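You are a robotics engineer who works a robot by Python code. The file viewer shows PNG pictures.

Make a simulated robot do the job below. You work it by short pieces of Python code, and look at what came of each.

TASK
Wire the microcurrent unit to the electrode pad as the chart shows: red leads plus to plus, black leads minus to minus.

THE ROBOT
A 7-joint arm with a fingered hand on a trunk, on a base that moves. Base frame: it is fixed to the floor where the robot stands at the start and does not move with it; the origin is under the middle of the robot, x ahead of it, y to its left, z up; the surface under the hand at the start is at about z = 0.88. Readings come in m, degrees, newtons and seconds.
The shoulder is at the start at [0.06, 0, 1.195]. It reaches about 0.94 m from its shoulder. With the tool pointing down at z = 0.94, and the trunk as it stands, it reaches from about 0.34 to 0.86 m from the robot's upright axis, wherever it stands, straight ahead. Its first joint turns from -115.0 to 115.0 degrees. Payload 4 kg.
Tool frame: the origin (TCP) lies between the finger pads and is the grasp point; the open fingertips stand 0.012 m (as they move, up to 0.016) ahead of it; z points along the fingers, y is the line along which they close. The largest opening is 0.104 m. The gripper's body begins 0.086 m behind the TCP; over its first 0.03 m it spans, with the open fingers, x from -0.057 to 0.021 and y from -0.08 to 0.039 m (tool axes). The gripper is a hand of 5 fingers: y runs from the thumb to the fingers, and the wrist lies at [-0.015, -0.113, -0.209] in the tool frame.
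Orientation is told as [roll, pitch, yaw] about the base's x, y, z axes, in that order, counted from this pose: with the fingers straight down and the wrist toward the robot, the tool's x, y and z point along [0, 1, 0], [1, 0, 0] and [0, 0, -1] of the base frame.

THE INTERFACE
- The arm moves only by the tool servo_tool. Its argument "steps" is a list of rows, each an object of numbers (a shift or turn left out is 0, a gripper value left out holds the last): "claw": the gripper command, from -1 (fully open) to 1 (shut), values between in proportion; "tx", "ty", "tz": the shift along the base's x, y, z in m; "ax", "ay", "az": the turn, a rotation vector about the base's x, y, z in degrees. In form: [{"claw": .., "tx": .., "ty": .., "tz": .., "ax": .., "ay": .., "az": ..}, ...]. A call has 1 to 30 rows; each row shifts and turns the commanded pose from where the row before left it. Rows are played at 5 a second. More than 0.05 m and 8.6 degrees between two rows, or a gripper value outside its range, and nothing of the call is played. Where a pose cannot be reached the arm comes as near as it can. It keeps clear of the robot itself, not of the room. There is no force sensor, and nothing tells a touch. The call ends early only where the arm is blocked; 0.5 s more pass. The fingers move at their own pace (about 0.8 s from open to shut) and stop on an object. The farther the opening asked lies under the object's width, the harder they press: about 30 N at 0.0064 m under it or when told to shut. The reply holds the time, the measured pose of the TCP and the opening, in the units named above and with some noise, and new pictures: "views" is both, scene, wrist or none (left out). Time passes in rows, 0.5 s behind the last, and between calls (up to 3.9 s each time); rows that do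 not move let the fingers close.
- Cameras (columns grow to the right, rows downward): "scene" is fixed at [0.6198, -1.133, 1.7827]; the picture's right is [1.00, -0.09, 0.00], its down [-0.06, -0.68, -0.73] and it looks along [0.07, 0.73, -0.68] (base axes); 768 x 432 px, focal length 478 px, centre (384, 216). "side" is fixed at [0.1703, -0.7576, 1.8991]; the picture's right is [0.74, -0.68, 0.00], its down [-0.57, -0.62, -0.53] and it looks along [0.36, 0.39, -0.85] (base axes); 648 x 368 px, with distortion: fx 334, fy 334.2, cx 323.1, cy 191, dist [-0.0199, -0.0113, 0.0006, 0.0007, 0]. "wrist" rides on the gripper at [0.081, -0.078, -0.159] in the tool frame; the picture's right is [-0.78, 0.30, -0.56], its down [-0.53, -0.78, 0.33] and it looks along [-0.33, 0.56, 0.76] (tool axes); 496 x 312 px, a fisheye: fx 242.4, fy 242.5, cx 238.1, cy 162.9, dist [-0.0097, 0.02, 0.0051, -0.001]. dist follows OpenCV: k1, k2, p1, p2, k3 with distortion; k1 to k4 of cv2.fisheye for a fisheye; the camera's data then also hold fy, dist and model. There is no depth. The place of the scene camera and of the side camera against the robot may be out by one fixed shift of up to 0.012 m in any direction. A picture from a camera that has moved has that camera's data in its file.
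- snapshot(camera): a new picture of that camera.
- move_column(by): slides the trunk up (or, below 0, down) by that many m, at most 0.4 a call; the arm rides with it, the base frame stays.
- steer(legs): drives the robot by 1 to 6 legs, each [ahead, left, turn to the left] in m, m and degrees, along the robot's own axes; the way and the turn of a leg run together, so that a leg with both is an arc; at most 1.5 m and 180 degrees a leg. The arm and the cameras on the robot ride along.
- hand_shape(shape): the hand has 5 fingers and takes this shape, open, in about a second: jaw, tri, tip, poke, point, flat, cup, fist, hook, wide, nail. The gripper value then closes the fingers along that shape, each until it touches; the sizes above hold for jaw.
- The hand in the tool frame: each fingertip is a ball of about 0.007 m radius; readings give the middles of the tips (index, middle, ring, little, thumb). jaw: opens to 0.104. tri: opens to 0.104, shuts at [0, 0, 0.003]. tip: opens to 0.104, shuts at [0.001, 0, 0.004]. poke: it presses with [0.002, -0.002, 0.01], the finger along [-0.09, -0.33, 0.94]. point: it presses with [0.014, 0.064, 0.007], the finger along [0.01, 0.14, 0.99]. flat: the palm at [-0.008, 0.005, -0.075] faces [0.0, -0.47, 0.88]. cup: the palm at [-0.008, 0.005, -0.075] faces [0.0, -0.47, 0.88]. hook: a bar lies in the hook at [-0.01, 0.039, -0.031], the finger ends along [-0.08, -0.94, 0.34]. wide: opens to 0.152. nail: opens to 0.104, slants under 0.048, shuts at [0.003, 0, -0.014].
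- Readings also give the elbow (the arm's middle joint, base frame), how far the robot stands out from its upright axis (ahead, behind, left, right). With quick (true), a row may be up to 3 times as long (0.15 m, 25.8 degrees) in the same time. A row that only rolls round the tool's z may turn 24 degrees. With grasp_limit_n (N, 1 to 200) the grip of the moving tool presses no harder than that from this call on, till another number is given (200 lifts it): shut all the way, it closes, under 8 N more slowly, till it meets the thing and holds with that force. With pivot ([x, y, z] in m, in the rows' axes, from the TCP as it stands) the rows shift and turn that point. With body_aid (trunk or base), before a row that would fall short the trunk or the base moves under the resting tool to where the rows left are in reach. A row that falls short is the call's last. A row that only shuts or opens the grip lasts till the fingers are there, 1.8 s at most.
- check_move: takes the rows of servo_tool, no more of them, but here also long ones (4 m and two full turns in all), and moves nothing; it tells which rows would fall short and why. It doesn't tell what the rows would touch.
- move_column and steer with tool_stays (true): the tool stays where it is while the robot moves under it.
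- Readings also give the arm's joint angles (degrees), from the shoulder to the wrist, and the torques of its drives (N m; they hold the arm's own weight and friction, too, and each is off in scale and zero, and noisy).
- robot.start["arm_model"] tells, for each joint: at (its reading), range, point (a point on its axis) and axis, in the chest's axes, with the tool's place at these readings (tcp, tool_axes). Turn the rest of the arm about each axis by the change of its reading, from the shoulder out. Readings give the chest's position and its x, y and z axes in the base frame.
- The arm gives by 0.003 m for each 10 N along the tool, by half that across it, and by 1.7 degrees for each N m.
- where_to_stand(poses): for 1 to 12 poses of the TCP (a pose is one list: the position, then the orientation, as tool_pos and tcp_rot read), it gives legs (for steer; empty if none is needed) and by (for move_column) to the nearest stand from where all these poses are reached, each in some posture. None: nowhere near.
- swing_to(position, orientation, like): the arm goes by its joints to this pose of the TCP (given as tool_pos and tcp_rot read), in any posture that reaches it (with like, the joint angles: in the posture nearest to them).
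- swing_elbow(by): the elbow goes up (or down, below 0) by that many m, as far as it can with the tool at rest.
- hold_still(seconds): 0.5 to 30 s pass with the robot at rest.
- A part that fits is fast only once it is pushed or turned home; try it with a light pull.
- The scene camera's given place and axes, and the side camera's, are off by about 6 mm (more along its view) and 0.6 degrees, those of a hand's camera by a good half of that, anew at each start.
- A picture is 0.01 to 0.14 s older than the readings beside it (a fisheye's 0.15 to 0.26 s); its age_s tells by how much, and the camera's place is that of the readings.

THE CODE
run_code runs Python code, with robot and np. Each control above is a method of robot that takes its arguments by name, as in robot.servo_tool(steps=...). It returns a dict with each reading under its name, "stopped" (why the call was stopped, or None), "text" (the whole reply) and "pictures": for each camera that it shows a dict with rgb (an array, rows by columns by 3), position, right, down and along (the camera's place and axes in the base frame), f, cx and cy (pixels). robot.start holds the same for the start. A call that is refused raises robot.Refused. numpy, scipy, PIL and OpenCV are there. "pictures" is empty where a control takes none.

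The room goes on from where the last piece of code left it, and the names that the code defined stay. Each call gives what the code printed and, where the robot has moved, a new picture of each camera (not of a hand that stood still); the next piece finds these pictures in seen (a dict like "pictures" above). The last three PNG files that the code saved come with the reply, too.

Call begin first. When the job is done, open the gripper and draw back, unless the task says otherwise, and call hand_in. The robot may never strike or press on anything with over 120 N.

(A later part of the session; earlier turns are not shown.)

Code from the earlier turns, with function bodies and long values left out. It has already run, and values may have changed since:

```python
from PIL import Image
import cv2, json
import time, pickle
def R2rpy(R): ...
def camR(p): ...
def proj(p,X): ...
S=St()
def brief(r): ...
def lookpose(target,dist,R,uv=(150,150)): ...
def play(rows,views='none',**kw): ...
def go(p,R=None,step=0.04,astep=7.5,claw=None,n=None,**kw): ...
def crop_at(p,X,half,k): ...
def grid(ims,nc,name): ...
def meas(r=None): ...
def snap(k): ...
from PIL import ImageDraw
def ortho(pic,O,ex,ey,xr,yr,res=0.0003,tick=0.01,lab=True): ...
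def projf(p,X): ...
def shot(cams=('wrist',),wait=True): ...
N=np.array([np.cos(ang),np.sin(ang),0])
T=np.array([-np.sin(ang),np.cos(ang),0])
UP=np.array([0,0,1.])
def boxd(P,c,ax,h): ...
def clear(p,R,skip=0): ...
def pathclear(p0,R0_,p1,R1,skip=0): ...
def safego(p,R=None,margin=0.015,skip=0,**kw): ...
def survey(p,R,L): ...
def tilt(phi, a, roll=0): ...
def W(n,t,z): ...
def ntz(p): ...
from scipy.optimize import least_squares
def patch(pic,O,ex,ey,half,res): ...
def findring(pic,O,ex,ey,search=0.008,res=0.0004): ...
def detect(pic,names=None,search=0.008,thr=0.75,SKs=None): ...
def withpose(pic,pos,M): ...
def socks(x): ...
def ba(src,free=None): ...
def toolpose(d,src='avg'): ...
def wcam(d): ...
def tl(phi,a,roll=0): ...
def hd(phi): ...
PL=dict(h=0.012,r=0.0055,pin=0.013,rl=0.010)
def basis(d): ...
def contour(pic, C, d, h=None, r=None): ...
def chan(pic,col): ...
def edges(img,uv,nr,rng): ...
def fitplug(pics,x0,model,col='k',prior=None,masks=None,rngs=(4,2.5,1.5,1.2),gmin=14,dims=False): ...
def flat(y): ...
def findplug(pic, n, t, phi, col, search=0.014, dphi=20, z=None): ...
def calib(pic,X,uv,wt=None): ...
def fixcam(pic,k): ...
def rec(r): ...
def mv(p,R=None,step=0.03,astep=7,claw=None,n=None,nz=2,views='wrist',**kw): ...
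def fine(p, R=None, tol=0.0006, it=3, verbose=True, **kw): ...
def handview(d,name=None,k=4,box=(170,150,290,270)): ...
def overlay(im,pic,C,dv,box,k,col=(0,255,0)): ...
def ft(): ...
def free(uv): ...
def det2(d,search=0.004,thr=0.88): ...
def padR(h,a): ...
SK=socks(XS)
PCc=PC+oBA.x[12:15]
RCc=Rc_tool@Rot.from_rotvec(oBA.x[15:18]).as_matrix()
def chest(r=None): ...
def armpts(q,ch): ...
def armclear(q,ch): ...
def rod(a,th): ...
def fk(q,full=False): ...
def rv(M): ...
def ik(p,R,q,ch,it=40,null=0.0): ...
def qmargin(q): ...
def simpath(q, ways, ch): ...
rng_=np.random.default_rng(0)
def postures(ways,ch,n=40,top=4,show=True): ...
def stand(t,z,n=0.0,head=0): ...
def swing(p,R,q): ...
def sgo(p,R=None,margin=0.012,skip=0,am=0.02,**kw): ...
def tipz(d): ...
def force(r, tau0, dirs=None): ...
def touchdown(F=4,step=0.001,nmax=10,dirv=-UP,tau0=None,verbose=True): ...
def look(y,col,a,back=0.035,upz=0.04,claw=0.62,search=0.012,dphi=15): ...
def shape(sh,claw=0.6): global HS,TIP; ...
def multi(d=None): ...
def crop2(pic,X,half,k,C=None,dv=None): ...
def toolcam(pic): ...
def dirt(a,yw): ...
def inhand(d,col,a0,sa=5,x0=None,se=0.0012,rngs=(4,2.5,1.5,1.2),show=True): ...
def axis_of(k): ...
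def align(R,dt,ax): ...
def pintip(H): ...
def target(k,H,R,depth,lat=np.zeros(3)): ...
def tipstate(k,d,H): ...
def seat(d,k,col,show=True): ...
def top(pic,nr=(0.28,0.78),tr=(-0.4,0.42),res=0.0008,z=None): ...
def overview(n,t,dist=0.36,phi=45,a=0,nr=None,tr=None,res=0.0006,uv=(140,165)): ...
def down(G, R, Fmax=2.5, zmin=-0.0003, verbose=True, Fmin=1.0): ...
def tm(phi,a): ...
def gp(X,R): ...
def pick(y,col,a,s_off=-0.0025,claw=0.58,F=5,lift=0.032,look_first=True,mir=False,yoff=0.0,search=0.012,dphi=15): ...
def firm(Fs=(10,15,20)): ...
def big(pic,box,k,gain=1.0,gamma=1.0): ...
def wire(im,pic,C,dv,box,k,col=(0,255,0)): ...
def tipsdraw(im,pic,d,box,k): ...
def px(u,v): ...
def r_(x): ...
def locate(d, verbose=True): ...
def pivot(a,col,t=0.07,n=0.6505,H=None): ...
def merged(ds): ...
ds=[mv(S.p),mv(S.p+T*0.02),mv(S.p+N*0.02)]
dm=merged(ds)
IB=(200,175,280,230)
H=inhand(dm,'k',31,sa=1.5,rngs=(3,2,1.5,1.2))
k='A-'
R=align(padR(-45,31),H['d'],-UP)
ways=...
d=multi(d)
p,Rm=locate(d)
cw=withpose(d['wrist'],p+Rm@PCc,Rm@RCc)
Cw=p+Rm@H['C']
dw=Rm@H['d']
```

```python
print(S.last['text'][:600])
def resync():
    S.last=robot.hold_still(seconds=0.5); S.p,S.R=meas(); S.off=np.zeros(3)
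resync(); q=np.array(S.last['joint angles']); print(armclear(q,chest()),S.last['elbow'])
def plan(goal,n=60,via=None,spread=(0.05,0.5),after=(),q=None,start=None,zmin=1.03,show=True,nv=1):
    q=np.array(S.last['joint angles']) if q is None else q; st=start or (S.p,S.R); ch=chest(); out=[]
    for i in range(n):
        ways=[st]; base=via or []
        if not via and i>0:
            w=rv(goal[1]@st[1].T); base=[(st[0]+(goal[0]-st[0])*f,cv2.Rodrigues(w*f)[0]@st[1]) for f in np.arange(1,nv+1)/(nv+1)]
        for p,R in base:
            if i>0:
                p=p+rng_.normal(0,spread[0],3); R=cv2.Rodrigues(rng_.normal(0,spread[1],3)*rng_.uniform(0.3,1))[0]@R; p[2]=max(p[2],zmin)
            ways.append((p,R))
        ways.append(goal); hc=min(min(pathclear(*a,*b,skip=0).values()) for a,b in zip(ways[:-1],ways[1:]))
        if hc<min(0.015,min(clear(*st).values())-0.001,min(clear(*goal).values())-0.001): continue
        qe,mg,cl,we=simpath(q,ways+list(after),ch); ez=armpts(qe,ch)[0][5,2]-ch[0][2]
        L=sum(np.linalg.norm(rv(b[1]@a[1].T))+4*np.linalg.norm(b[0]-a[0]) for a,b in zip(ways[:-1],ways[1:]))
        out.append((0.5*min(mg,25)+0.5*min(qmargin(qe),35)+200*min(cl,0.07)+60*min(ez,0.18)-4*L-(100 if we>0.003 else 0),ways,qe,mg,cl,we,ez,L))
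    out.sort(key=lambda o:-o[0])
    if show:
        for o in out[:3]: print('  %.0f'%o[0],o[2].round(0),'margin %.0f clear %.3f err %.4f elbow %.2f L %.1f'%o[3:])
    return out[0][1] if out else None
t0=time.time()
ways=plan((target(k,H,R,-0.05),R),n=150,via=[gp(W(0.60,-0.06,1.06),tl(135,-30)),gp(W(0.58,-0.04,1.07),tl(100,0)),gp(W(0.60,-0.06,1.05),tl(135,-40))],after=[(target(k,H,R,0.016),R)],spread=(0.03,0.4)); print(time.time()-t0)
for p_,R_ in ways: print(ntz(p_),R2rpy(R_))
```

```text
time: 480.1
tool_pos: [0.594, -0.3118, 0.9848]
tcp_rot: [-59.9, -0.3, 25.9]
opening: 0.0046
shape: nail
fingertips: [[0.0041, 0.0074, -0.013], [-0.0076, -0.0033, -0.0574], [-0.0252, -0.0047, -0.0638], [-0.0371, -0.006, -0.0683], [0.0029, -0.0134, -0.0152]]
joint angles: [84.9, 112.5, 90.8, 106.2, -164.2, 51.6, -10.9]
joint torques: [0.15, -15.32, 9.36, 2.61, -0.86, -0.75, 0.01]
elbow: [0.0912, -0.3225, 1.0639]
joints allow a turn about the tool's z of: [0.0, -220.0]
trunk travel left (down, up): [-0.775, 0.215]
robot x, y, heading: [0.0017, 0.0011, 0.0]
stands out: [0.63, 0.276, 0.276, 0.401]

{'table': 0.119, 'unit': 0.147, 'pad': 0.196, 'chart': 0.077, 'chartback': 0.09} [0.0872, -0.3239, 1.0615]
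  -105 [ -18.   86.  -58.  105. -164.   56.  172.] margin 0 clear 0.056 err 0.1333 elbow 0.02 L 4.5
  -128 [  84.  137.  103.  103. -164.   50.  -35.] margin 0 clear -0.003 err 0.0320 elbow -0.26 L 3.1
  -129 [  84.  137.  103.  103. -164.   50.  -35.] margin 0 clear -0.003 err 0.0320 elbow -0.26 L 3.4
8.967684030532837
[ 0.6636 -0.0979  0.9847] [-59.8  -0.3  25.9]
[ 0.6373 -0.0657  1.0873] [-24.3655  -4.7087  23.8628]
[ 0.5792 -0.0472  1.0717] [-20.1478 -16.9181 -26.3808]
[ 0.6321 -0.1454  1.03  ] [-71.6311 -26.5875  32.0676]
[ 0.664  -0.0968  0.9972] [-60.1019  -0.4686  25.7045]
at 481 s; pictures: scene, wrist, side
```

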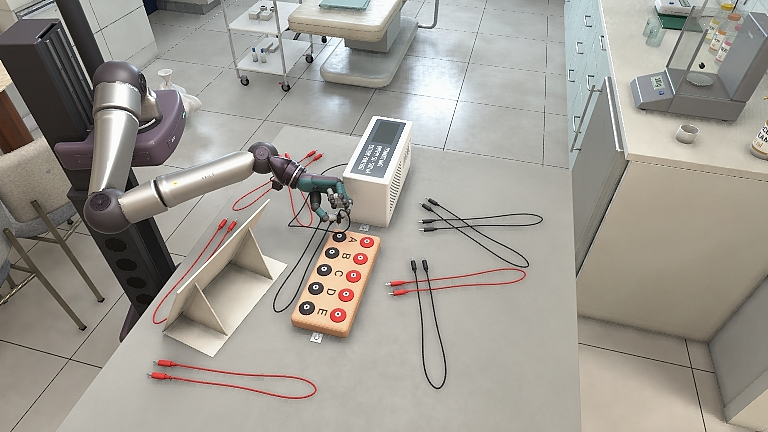

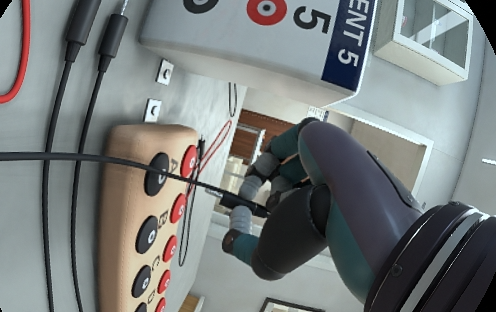

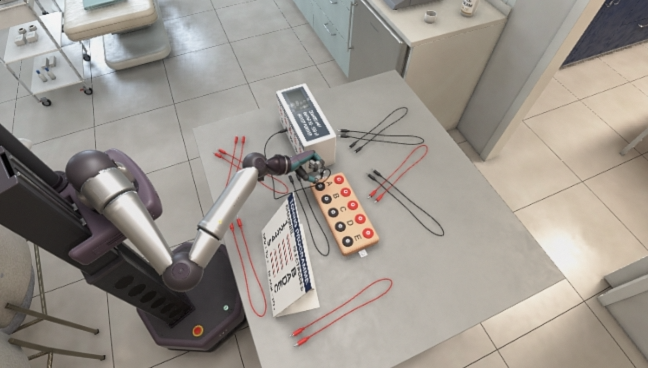

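```python
def swingcheck(q0,q1,ch=None):
    ch=ch or chest(); P=[];Rs=[]; cl=9
    for t in np.linspace(0,1,25):
        q=q0+(q1-q0)*t; p,R=fk(q); p=ch[1]@p+ch[0]; R=ch[1]@R; P.append(p); Rs.append(R); cl=min(cl,min(clear(p,R).values()),min(armclear(q,ch).values()))
    P=np.array(P); L=np.linalg.norm(np.diff(P,axis=0),axis=1).sum(); Aa=sum(np.linalg.norm(rv(b@a.T)) for a,b in zip(Rs[:-1],Rs[1:]))
    return round(float(L),3),round(float(np.degrees(Aa))),round(cl,3),ntz(P).min(0).round(2),ntz(P).max(0).round(2)
goal=(target(k,H,R,-0.05),R); o=postures([goal,(target(k,H,R,0.016),R)],chest(),n=40,top=5)
q=np.array(S.last['joint angles']); ch=chest()
for Rm_ in [tl(135,-20),tl(110,-10),tl(100,10),tl(135,0),tl(160,-20),tl(80,0)]:
    w1=gp(W(0.57,-0.02,1.13),Rm_); qe,mg,cl,we=simpath(q,[(S.p,S.R),(S.p+UP*0.05,S.R),w1],ch); print('via',qe.round(),round(mg),cl,round(we,4))
    for oo in postures([w1,goal,(target(k,H,R,0.016),R)],ch,n=16,show=False)[:2]: print('    ',round(oo[0]),oo[1].round(),oo[2].round(),swingcheck(qe,oo[1]))
```

```text
45 [ 19.  49. -13. 107. -12. -43. -55.] [ 19.  59. -13. 103.  -9. -50. -56.] margin 45 clear 0.071 err 0.0000 elbow 0.23
  45 [ 39.  48.  11. 107.  -6. -41. -77.] [ 38.  59.  10. 103.  -7. -48. -78.] margin 45 clear 0.071 err 0.0000 elbow 0.23
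  44 [ -8.  62. -48. 107. -16. -50. -21.] [ -6.  72. -44. 103.  -8. -54. -23.] margin 45 clear 0.071 err 0.0000 elbow 0.17
  42 [  73.   69.   56.  107.    9.  -42. -131.] [  72.   79.   53.  103.   -1.  -45. -129.] margin 39 clear 0.066 err 0.0000 elbow 0.13
  39 [-21.  83. -70. 107. -16. -57.   9.] [-20.  91. -65. 103.  -6. -57.   5.] margin 45 clear 0.071 err 0.0000 elbow 0.04
via [  80.   95.  116.  106. -104.   78.   -9.] 3 0.087 0.0002
     45 [  21.   20.  -12.  106. -123.  -30.   71.] [ 11.  62. -23. 103.  -9. -51. -46.] (0.469, 28, -0.003, array([ 0.58, -0.03,  0.95]), array([0.6 , 0.12, 1.12]))
     45 [-24.  48. -79. 106. -86. -64.  59.] [-18.  87. -62. 103.  -6. -56.   0.] (1.046, 84, -0.151, array([ 0.41, -0.05,  0.74]), array([0.58, 0.18, 1.12]))
via [  73.  100.  122.  105. -116.   92.   17.] 3 0.087 0.0002
     45 [ -12.   27.  -51.  105. -114.  -34.   98.] [ -9.  75. -49. 103.  -8. -54. -18.] (0.782, 69, -0.049, array([ 0.51, -0.02,  0.83]), array([0.58, 0.19, 1.12]))
     45 [   3.   22.  -30.  105. -128.  -26.  106.] [ -4.  70. -42. 103.  -8. -53. -26.] (0.632, 53, -0.001, array([ 0.57, -0.02,  0.9 ]), array([0.59, 0.18, 1.12]))
via [  75.  105.  127.  102. -110.   91.   28.] 3 0.087 0.0002
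     45 [ 43.  23.  10. 102.  39.  30. -51.] [ 53.  63.  28. 103.  -5. -46. -96.] (0.566, 131, 0.065, array([ 0.4 , -0.02,  1.  ]), array([0.57, 0.15, 1.12]))
     45 [ 78.  35.  58. 102. -17.  26.  -7.] [  8.  63. -26. 103.  -9. -51. -43.] (0.265, 62, 0.079, array([ 0.51, -0.02,  1.08]), array([0.57, 0.09, 1.12]))
via [ 77.  96. 118.  93. -88.  82. -11.] 3 0.087 0.0002
     45 [  28.   28.  -10.   93. -130.  -52.   88.] [ 13.  61. -20. 103.  -9. -51. -49.] (0.433, 48, -0.053, array([ 0.57, -0.02,  0.98]), array([0.67, 0.11, 1.12]))
     45 [-11.  52. -75.  93. -92. -83.  75.] [-19.  89. -64. 103.  -6. -56.   3.] (0.929, 27, -0.135, array([ 0.52, -0.03,  0.75]), array([0.59, 0.17, 1.12]))
via [ 82.  91. 112.  97. -81.  71. -42.] 3 0.087 0.0002
     45 [  42.   26.    7.   97. -132.  -46.   56.] [ 23.  59.  -8. 103.  -8. -49. -60.] (0.305, 47, -0.007, array([ 0.58, -0.02,  1.03]), array([0.68, 0.06, 1.12]))
     45 [  10.   29.  -34.   97. -113.  -59.   46.] [  4.  64. -31. 103.  -9. -52. -38.] (0.522, 27, -0.023, array([ 0.58, -0.02,  0.91]), array([0.62, 0.1 , 1.12]))
via [  65.  107.  129.  106. -132.  108.   44.] 3 0.087 0.0002
     45 [  4.  20. -24. 106.  17.  19.  -9.] [ 12.  61. -21. 103.  -9. -51. -48.] (0.786, 177, -0.0, array([ 0.34, -0.02,  0.91]), array([0.57, 0.17, 1.12]))
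     45 [ -7.  23. -38. 106.  32.  21. -22.] [ 26.  58.  -4. 103.  -8. -49. -64.] (0.865, 199, -0.017, array([ 0.3 , -0.02,  0.9 ]), array([0.57, 0.18, 1.12]))
at 481 s; pictures: none, as the robot has not moved
```

```python
_play=play
def play(rows,views='none',**kw):
    r=_play(rows,views,**kw)
    pm,Rm=meas(r); dp=np.linalg.norm(pm-S.p); da=np.degrees(np.linalg.norm(rv(Rm@S.R.T)))
    if dp>0.02 or da>3 or 'short' in r['text']:
        print('OFF COMMAND',round(dp,4),round(da,1),r['text'][:300]); resync(); raise RuntimeError('fell short')
    return r
def elbow(by=0.2):
    r=robot.swing_elbow(by=by); S.last=r; print('elbow',r['elbow'],r['joint angles'],r['stopped']); return r
sgo(S.p+UP*0.05,margin=0.005); sgo(*gp(W(0.57,-0.02,1.12),tl(100,10))); brief(S.last)
elbow(0.3); elbow(0.2)
ways=plan(goal,n=60,after=[(target(k,H,R,0.016),R)],spread=(0.03,0.3))
for p_,R_ in ways: print(ntz(p_),R2rpy(R_))
```

```text
t 484.6 pos [ 0.5323 -0.2092  1.1062] rot [10.1, 0.2, -9.2] open 0.0046 q [75.6, 105.5, 124.9, 101.8, -109.2, 89.3, 27.6] stop None
elbow [0.0775, -0.2863, 1.3955] [86.8, 54.8, 80.8, 101.6, -60.0, 38.0, 22.4] None
elbow [0.1593, -0.1022, 1.5128] [45.0, 24.4, 13.2, 101.7, 37.7, 28.6, -51.2] None
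  46 [ 32.  58.   2. 103.  -8. -48. -70.] margin 44 clear 0.071 err 0.0000 elbow 0.18 L 2.1
  46 [ 21.  59. -10. 103.  -9. -49. -58.] margin 44 clear 0.071 err 0.0000 elbow 0.18 L 2.2
  46 [ 42.  60.  15. 103.  -7. -47. -82.] margin 33 clear 0.071 err 0.0000 elbow 0.18 L 2.2
[ 0.57   -0.0201  1.1057] [10.   0.  -9.3]
[ 0.6495 -0.1009  1.049 ] [-21.7128  -1.3058  -5.2491]
[ 0.664  -0.0968  0.9972] [-60.1019  -0.4686  25.7045]
at 489 s; pictures: scene, wrist, side
```

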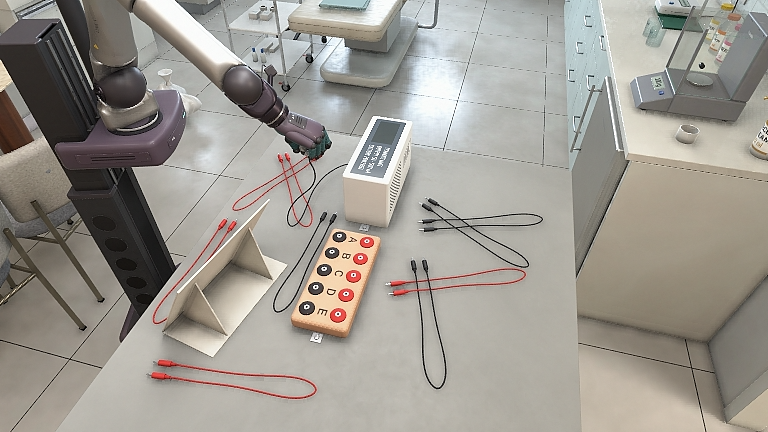

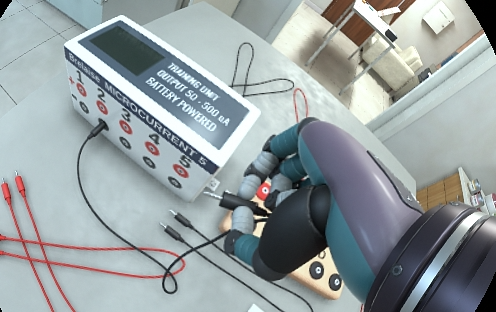

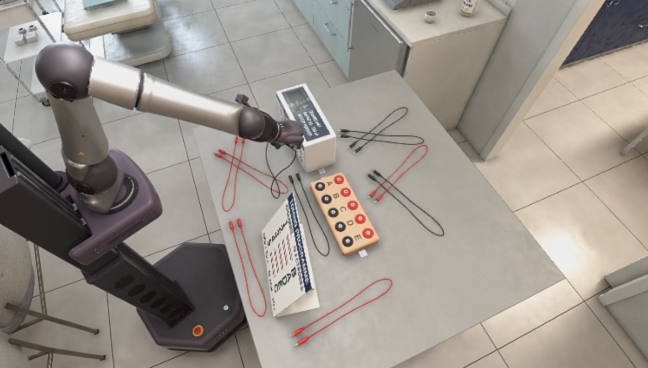

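```python
def follow(ways,**kw):
    for p_,R_ in ways[1:]: sgo(p_,R_,margin=0.003,**kw)
    brief(S.last)
follow(ways); d=mv(S.p); print(ft()); H2=inhand(d,'k',31,sa=3,x0=H['x'],rngs=(2,1.5,1.2))
d=fine(target(k,H,R,-0.012),R,step=0.012); print(tipstate(k,d,H),ft()); d=multi(d); p,Rm=locate(d)
cw=withpose(d['wrist'],p+Rm@PCc,Rm@RCc); Cw=p+Rm@H['C']; dw=Rm@H['d']
grid([crop2(cw,SK[k]+UP*0.012,30,8,Cw,dw),crop2(d['scene'],SK[k]+UP*0.012,15,16,Cw,dw),crop2(d['side'],SK[k]+UP*0.012,15,16,Cw,dw)],3,'a.png')
```

```text
t 493.8 pos [ 0.5984 -0.3102  0.9968] rot [-60.0, -0.2, 25.8] open 0.004 q [32.0, 48.0, 3.0, 106.3, -8.4, -40.9, -69.1] stop None
open 0.0040 idx [0.0033, 0.0072, -0.0132] thb [0.0029, -0.0124, -0.0147]
inhand s 4.8 y -0.8 e 3.5 a 26.1 yaw 2.5 n 26 rms 0.25 C [ 5.5 -3.1 -8.5]
  err [-3.2 -1.3 -0.5] [ 0.  -0.2 -0.1]
  err [-0.6  0.5  0.8] [-0.  -0.3 -0.2]
  err [0.8 0.9 0.9] [ 0.  -0.2 -0.1]
[ 0.4058  0.3136 12.0741] open 0.0042 idx [0.0031, 0.0082, -0.0128] thb [0.0018, -0.013, -0.0149]
at 498 s; pictures: scene, wrist, side, a.png
```

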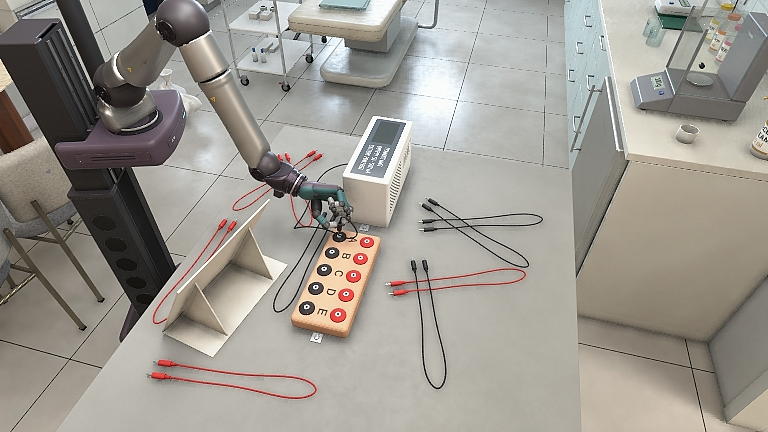

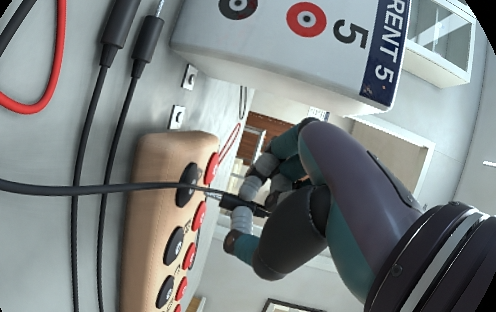

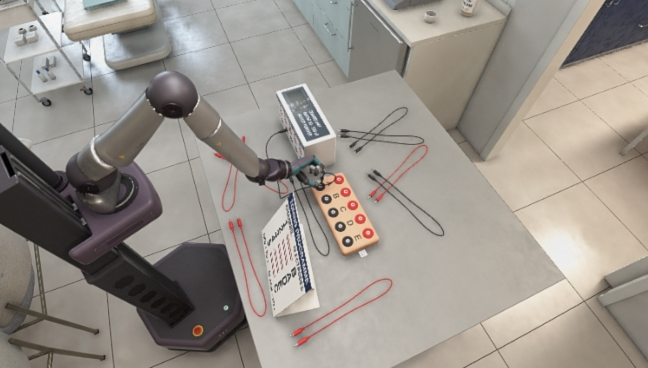

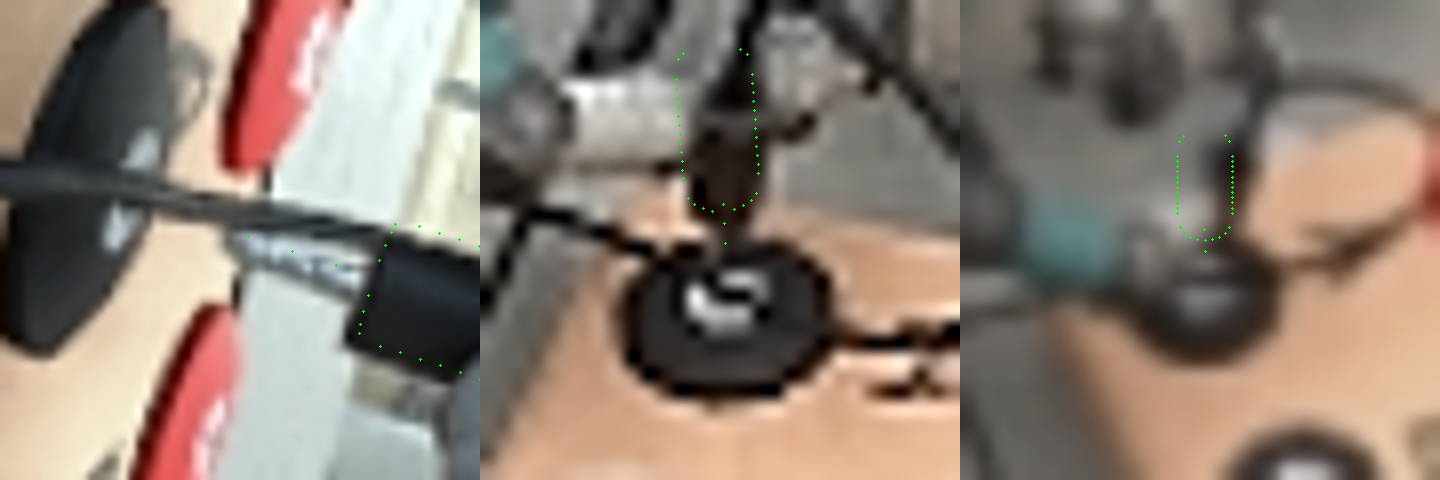

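```python
def scenetool(d):
    p,R=toolpose(d); c=d['scene']; return withpose(c,R.T@(c['position']-p),R.T@camR(c))
def inhand2(ds,col,H0,sa=6,sy=3,scene_front=0.2,show=True,rngs=(2.5,1.5,1.2)):
    d=ds[-1]; f=np.array(d['r']['fingertips']); ti,tt=f[0],f[4]; mid=(ti+tt)/2+np.array([0,0.0003,0])
    a0=np.degrees(np.arctan2(H0['d'][2],H0['d'][0])); e0=dirt(a0+90,0); d0=dirt(a0,0); c=toolcam(merged(ds)['wrist'])
    cs=[(proj(c,tt+np.array([0,-k,-0.0003*k/0.004]))[0]) for k in (0,0.004,0.008,0.012)]; rad=0.0092*c['f']/np.linalg.norm(tt-PCc)
    mask=lambda uv: np.min([np.linalg.norm(uv-q,axis=1) for q in cs],0)>rad
    model=lambda x:(mid+d0*x[0]+np.array([0,x[1],0])+e0*x[2],dirt(x[3],x[4]))
    prior=lambda x:np.array([x[0]/0.006,(x[1]+0.0005)/0.001,x[2]/0.002,(x[3]-a0)/sa,x[4]/sy])
    dC=H0['C']-mid; x0=[dC@d0,dC[1],dC@e0,a0,np.degrees(np.arcsin(H0['d'][1]))]
    x,n,e,_=fitplug([c],x0,model,col,prior=prior,masks=[mask],rngs=rngs,gmin=9); C,dv=model(x)
    if show: print('wrist s %.1f y %.1f e %.1f a %.1f yaw %.1f n %d rms %.2f'%(x[0]*1e3,x[1]*1e3,x[2]*1e3,x[3],x[4],n,e),'tip',(1e3*(C+dv*(PL['h']+PL['pin']))).round(1))
    return dict(C=C,d=dv,x=x,n=n,e=e,cam=c,model=model,prior=prior,mask=mask)
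play([dict(claw=1.0)]*2,grasp_limit_n=8); print(ft())
ds=[]
for dp in [UP*0.03,UP*0.004+N*0.0031,UP*0.003-N*0.007+T*0.01,UP*0.005+N*0.002]:
    ds.append(multi(mv(S.p+dp,step=0.01)))
H2=inhand2(ds,'k',H2); print(ft())
def stack(ds,H,half=0.016,res=0.00012,key='scene'):
    # the plug's tip region from the fixed camera, resampled in the tool frame and averaged
    c0=scenetool(ds[0]); O=H['C']+H['d']*PL['h']; v=c0['position']-O; v/=np.linalg.norm(v); ey=H['d']-v*(H['d']@v); ey/=np.linalg.norm(ey); ex=np.cross(ey,-v)
    a=np.mean([patch(scenetool(d),O,ex,ey,half,res)[0] for d in ds],0); im=Image.fromarray(np.clip(a,0,255).astype(np.uint8)); dr=ImageDraw.Draw(im)
    P=np.r_[contour(c0,H['C'],H['d'])[4],[O+H['d']*PL['pin']*f for f in (0.33,0.66,1)]]
    for X in P: u,w=((X-O)@ex+half)/res,((X-O)@ey+half)/res; dr.ellipse([u-1,w-1,u+1,w+1],fill=(0,255,0))
    return im,ex,ey
im,ex,ey=stack(ds,H2,res=0.00008); print(ex,ey)
grid([im,tipsdraw(wire(big(H2['cam'],IB,7,1.1,0.8),H2['cam'],H2['C'],H2['d'],IB,7),H2['cam'],ds[-1],IB,7)],2,'a.png')
```

```text
open 0.0037 idx [0.0043, 0.0079, -0.0119] thb [0.0028, -0.0132, -0.0149]
wrist s 4.1 y -2.0 e 4.0 a 27.7 yaw 1.9 n 26 rms 0.36 tip [28.3 -2.2  2.8]
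open 0.0045 idx [0.004, 0.0089, -0.0128] thb [0.0034, -0.0114, -0.0162]
[-0.2052  0.923   0.3257] [ 0.298  -0.2581  0.919 ]
at 503 s; pictures: scene, wrist, side, a.png
```

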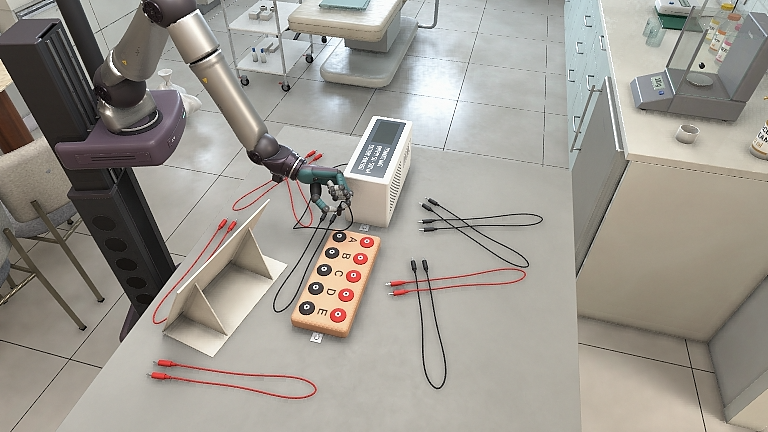

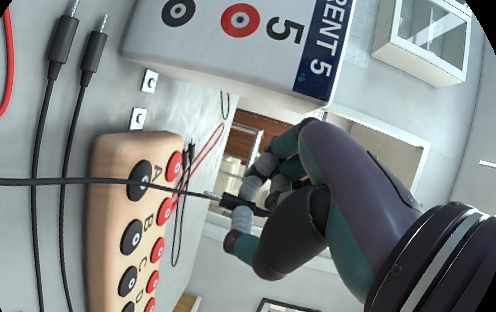

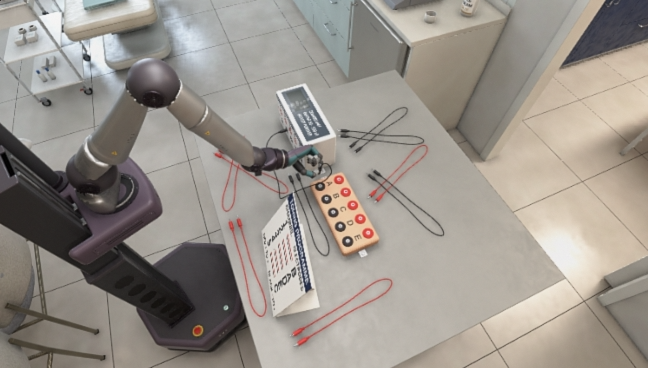

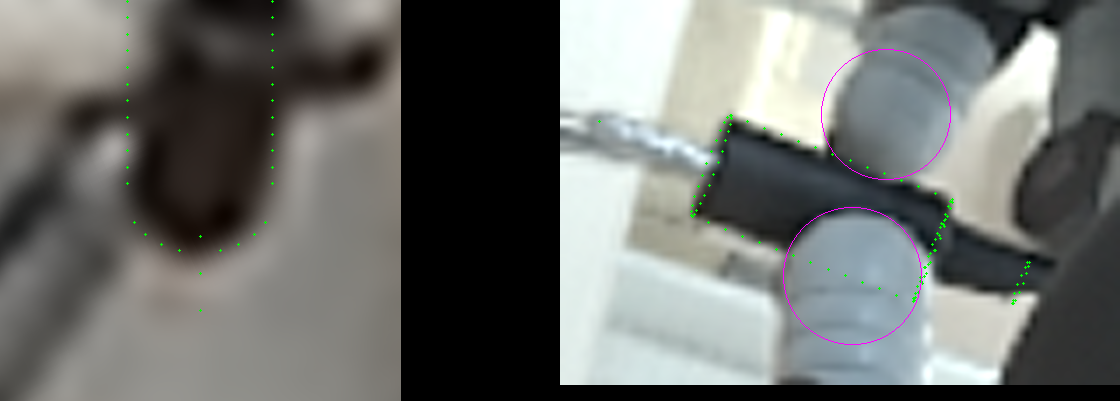

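```python
H=inhand2(ds,'k',H2,sy=0.3,sa=10)
im,ex,ey=stack(ds,H,res=0.00008)
R=align(S.R,H['d'],-UP); print(R2rpy(R),clear(target(k,H,R,0.016),R,skip=2))
side_=hd(255)*0.010
d=fine(target(k,H,R,-0.015,side_),R,step=0.01,it=2); d=fine(target(k,H,R,-0.0015,side_),R,step=0.004,it=1); i0=crop2(wcam(d),SK[k]+UP*0.008,25,8)
d=fine(target(k,H,R,-0.0015),R,step=0.003,it=2); d=multi(d); print(tipstate(k,d,H),ft()); p,Rm=toolpose(d); Cw=p+Rm@H['C']; dw=Rm@H['d']
grid([im,i0,crop2(wcam(d),SK[k]+UP*0.008,25,8,Cw,dw),crop2(d['scene'],SK[k]+UP*0.005,12,16)],4,'a.png')
```

```text
wrist s 4.4 y -2.1 e 3.7 a 24.3 yaw 0.1 n 26 rms 0.39 tip [29.2 -3.   1.4]
[-65.6982   0.0697  25.724 ] {'table': 0.023, 'unit': 0.01, 'pad': 0.007, 'chart': 0.077, 'chartback': 0.112}
  err [ 0.8 -2.  -1.4] [-0.3  0.1 -0.2]
  err [-0.2  0.4  0.1] [-0.3 -0.  -0.2]
  err [0.  0.8 0.6] [-0.3  0.  -0.1]
  err [-0.2  1.   0.1] [-0.3  0.  -0.1]
  err [ 0.3 -1.1  0.4] [-0.3  0.  -0.1]
[1.4682 0.3795 0.9084] open 0.0030 idx [0.0051, 0.0077, -0.0129] thb [0.0028, -0.0119, -0.0149]
at 510 s; pictures: scene, wrist, side, a.png
```

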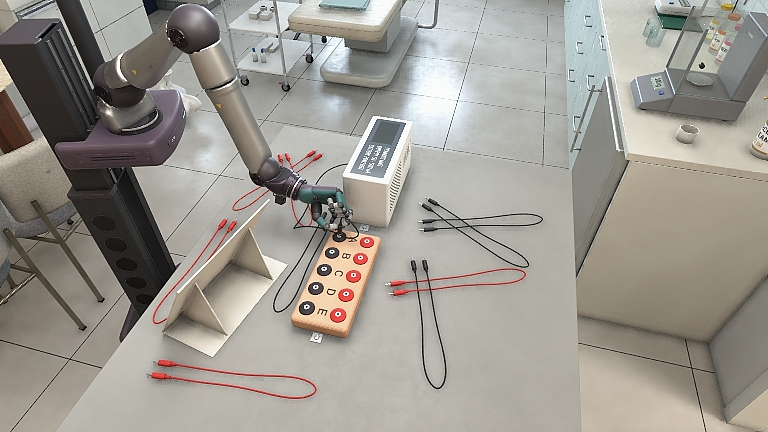

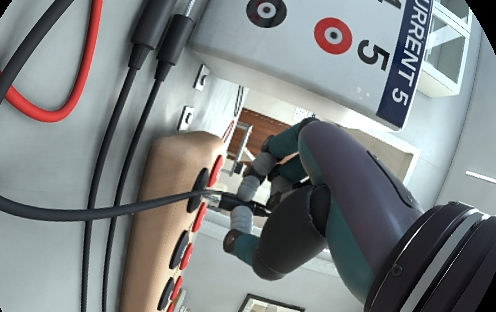

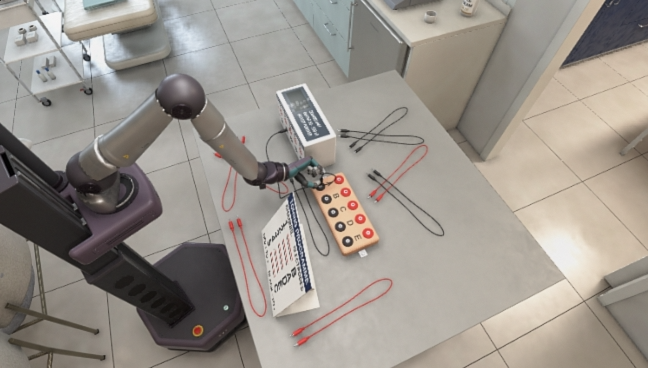

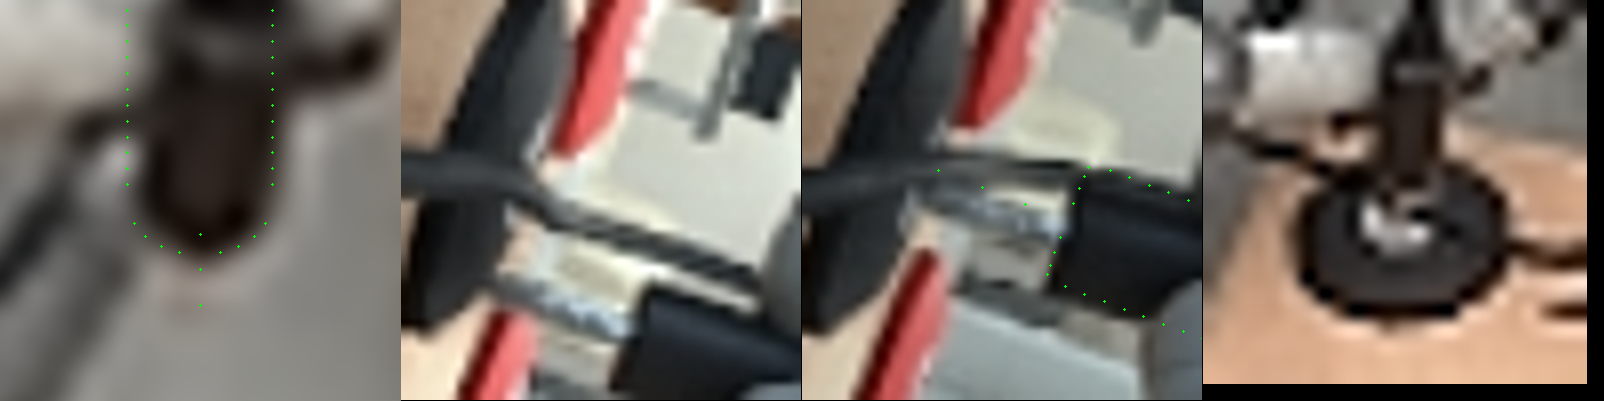

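```python
d=mv(S.p+UP*0.004,step=0.002); d=multi(d); print(tipstate(k,d,H),ft())
H2=inhand2([d],'k',H,sy=2,sa=4); p,Rm=toolpose(d); Cw=p+Rm@H2['C']; dw=Rm@H2['d']; print(tipstate(k,d,H2),ntz(dw))
B2=(185,170,265,225); im=wire(big(d['wrist'],B2,11,1.1,0.8),H2['cam'],H2['C'],H2['d'],B2,11); dr=ImageDraw.Draw(im)
def ringdraw(im,pic,k,box,kk,r=0.006):
    dr=ImageDraw.Draw(im); a,b=basis(axis_of(k)); th=np.linspace(0,2*np.pi,20)[:,None]
    for u,v in (projf(pic,np.r_[SK[k]+r*(np.cos(th)*a+np.sin(th)*b),[SK[k]]])-np.array(box[:2])+0.5)*kk-0.5: dr.ellipse([u-1,v-1,u+1,v+1],fill=(255,0,255))
    return im
ringdraw(im,wcam(d),k,B2,11)
grid([im,crop2(d['scene'],SK[k]+UP*0.005,14,20,Cw,dw)],2,'a.png')
```

```text
[ 1.1842 -0.5613  5.0819] open 0.0030 idx [0.0051, 0.0077, -0.0129] thb [0.0028, -0.0119, -0.0149]
wrist s 4.3 y -1.0 e 5.2 a 24.6 yaw -2.8 n 26 rms 0.76 tip [29.  -4.   3.3]
[ 1.7565 -2.5464  4.4759] [-0.0334 -0.0352 -0.9988]
at 511 s; pictures: scene, wrist, side, a.png
```

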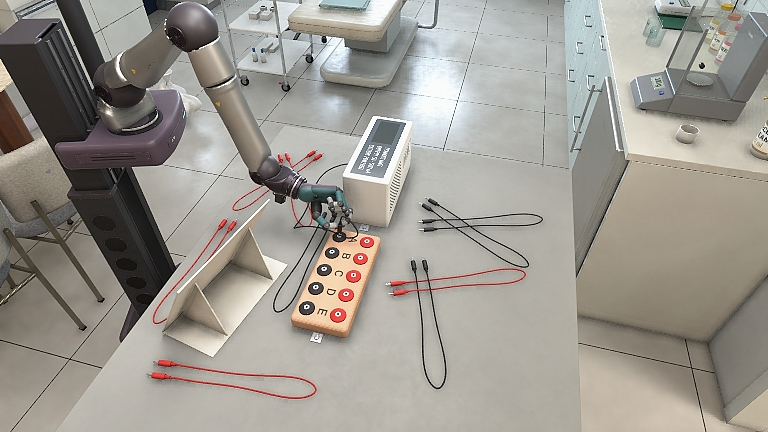

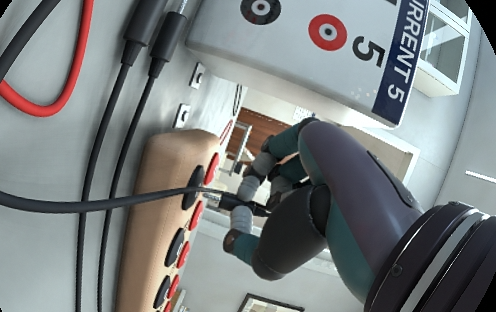

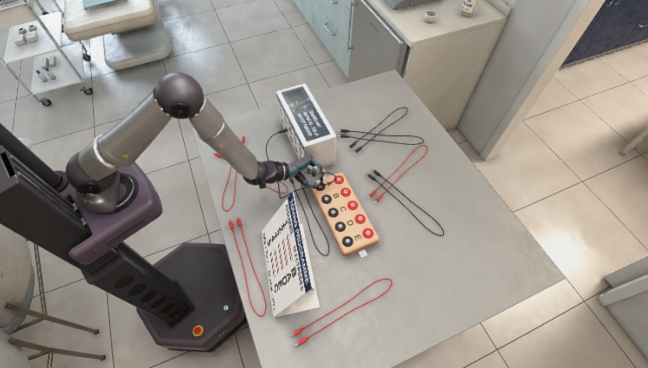

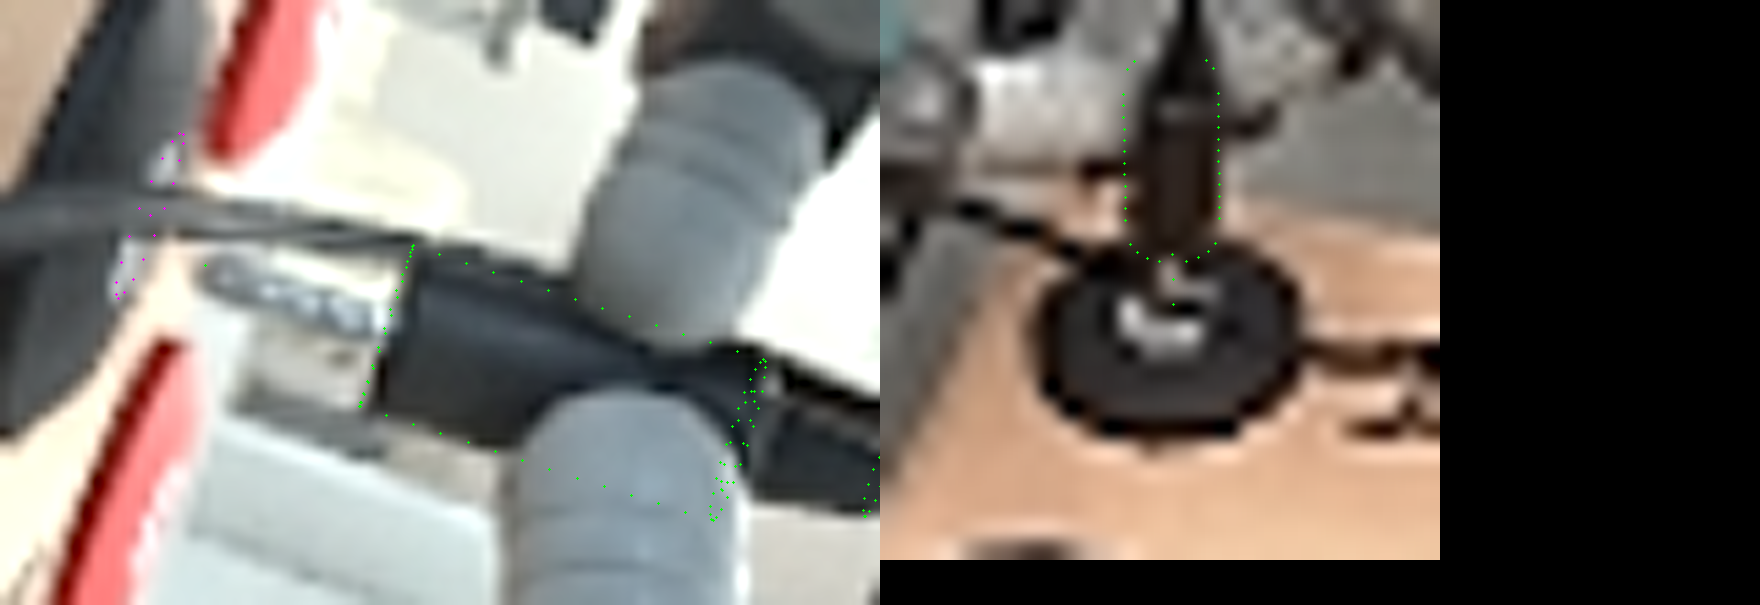

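```python
H=H2; sh=hd(255)*0.03; p0=S.p.copy()
mv(p0+UP*0.04,step=0.015,nz=0,views='none'); mv(p0+UP*0.04+sh,step=0.015,nz=0,views='none'); mv(p0+UP*0.003+sh,step=0.015,nz=0,views='none')
d=mv(p0+UP*0.003,step=0.01); d=multi(d); print(ft())
H2=inhand2([d],'k',H,sy=2,sa=4); p,Rm=toolpose(d); Cw=p+Rm@H2['C']; dw=Rm@H2['d']; print(tipstate(k,d,H2),ntz(dw))
im=wire(big(d['wrist'],B2,9,1.1,0.8),H2['cam'],H2['C'],H2['d'],B2,9); ringdraw(im,wcam(d),k,B2,9)
grid([im,crop2(d['scene'],SK[k]+UP*0.005,14,18,Cw,dw)],2,'a.png')
```

```text
open 0.0030 idx [0.0051, 0.0077, -0.0129] thb [0.0028, -0.0119, -0.0149]
wrist s 4.1 y -0.9 e 6.6 a 27.0 yaw -1.0 n 26 rms 0.31 tip [27.7 -3.1  5.5]
[ 1.3235 -4.0515  7.4501] [ 0.0197 -0.0417 -0.9989]
at 515 s; pictures: scene, wrist, side, a.png
```

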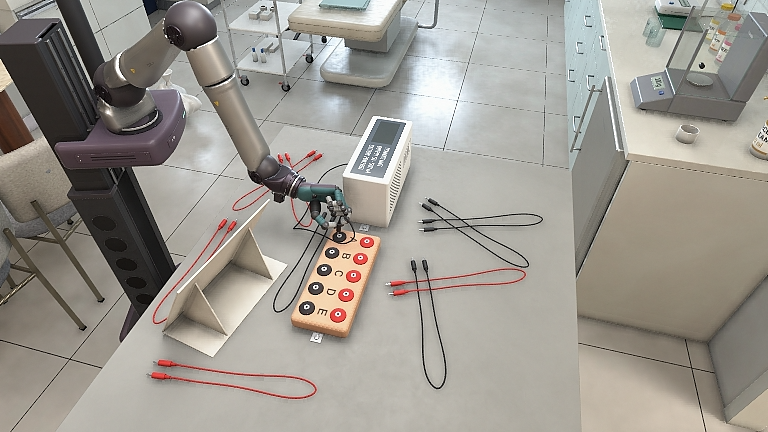

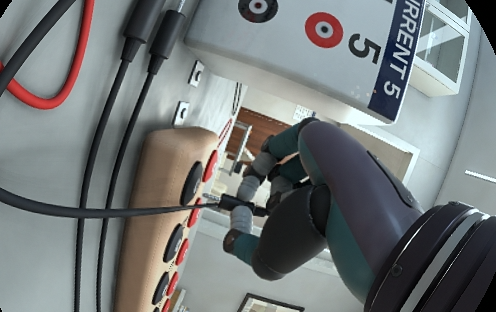

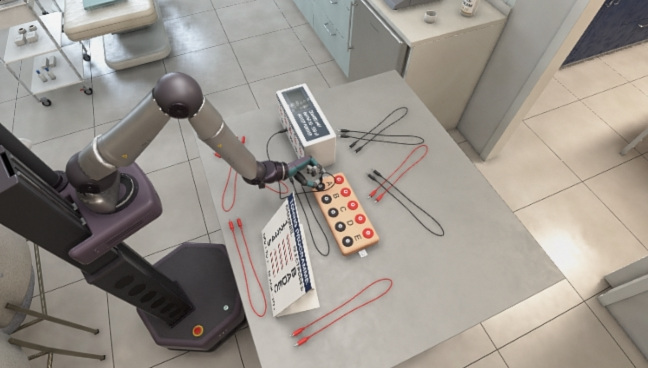

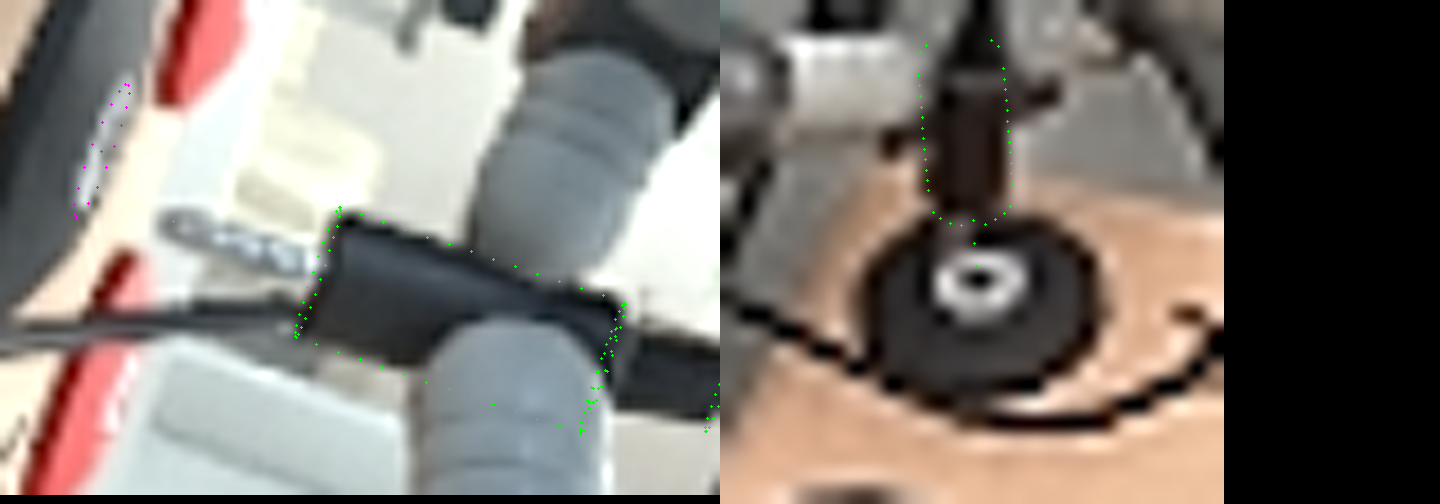

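```python
PL['pin']=0.0142
u0,v0=np.round(projf(d['scene'],SK[k]+UP*0.005)[0]).astype(int)
uvw=np.array([(161+.5)/9+185-.5,(217+.5)/9+170-.5]); uvs=np.array([(957-720+.5)/18+u0-14-.5,(246+.5)/18+v0-14-.5])
cw=wcam(d); o=least_squares(lambda X:np.r_[(proj(cw,X)[0]-uvw)/0.3,(projf(d['scene'],X)[0]-uvs)/[0.2,0.6]],SK[k]+UP*0.006,x_scale=0.001); print(ntz(o.x-SK[k])*1e3,o.fun)
p,Rm=toolpose(d); tipT=Rm.T@(o.x-p); print(tipT*1e3,pintip(H2)*1e3)
dv=tipT-(H2['C']+np.array([0.0005,-0.0005,-0.001])); dv/=np.linalg.norm(dv); H=dict(C=tipT-dv*(PL['h']+PL['pin']),d=dv,x=H2['x']); print(np.degrees(np.arctan2(dv[2],dv[0])),dv)
R=S.R
d=fine(target(k,H,R,-0.003),R,step=0.004,it=3); tau0=np.array(S.last['joint torques']); d=multi(d)
ims=[ringdraw(big(d['wrist'],B2,5,1.1,0.8),wcam(d),k,B2,5),crop2(d['scene'],SK[k]+UP*0.005,10,14)]
for dep in (0.0,0.002,0.004,0.006):
    d=mv(target(k,H,R,dep)+S.off); F=ntz(force(S.last,tau0))
    print(dep,tipstate(k,d,H).round(1),F.round(1),ft()); ims.append(big(d['wrist'],B2,5,1.1,0.8))
    if F[2]>3: break
grid(ims,3,'a.png')
```

```text
[-2.1625 -2.6895  6.7908] [ 0.1641 -0.114  -0.2394  1.119 ]
[29.7516 -4.6204  2.6193] [28.7953 -3.1479  6.0133]
21.92855303241417 [ 0.9263 -0.0542  0.3729]
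  err [ 0.5  1.4 -0.1] [-0.3  0.  -0.1]
  err [-0.3 -0.2 -0.5] [-0.3 -0.  -0.1]
  err [-1.1 -0.3  0.2] [-0.3 -0.  -0.1]
0.0 [0.2 1.  0.3] [ 0.4 -0.1 -0.9] open 0.0030 idx [0.0051, 0.0077, -0.0129] thb [0.0028, -0.0119, -0.0149]
0.002 [-0.9  0.  -1.8] [ 0.8  0.1 -0.7] open 0.0030 idx [0.0051, 0.0077, -0.0129] thb [0.0028, -0.0119, -0.0149]
0.004 [-0.8  0.8 -3.4] [1.1 0.  0.8] open 0.0030 idx [0.0051, 0.0077, -0.0129] thb [0.0028, -0.0119, -0.0149]
0.006 [-0.5  0.9 -5.2] [ 0.  -0.   2.7] open 0.0038 idx [0.0041, 0.0074, -0.0132] thb [0.0028, -0.0132, -0.015]
at 521 s; pictures: scene, wrist, side, a.png
```

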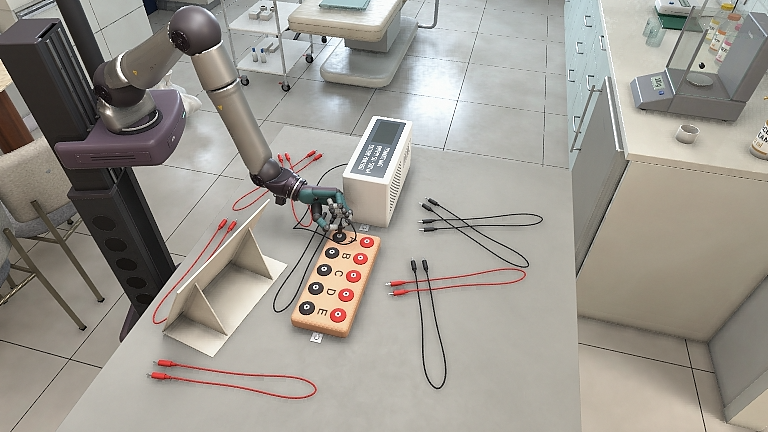

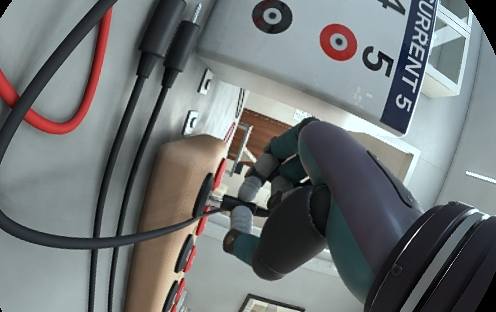

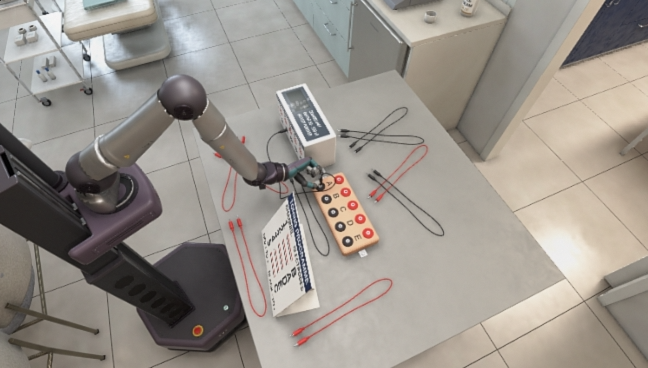

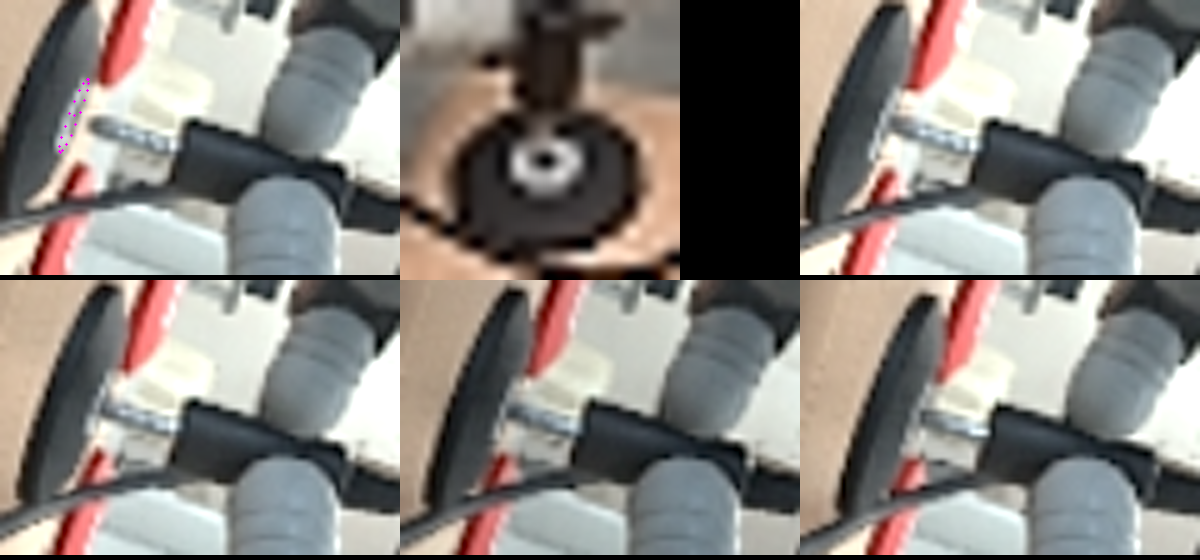

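```python
ims=[]
for dep,Fg in ((0.008,8),(0.010,8),(0.012,12),(0.014,16),(0.016,20),(0.018,20),(0.020,20),(0.022,20)):
    d=mv(target(k,H,R,dep)+S.off,claw=1.0,grasp_limit_n=Fg); F=ntz(force(S.last,tau0))
    print(dep,tipstate(k,d,H).round(1),F.round(1),ft()); ims.append(big(d['wrist'],B2,4,1.1,0.8))
    if F[2]>17 or S.last['opening']<0.0015: break
grid(ims,4,'a.png')
```

```text
0.008 [-0.8 -0.1 -7.5] [ 0.  -0.   3.1] open 0.0042 idx [0.0041, 0.0074, -0.0132] thb [0.0028, -0.0132, -0.015]
0.01 [-0.5  0.2 -8.9] [-1.4  0.1  3.3] open 0.0040 idx [0.0041, 0.0074, -0.0132] thb [0.0028, -0.0132, -0.015]
0.012 [ -1.3   1.5 -11.9] [ 1.1  0.7 -1.2] open 0.0000 idx [0.0093, 0.0021, -0.0144] thb [0.0028, -0.0072, -0.0165]
at 524 s; pictures: scene, wrist, side, a.png
```

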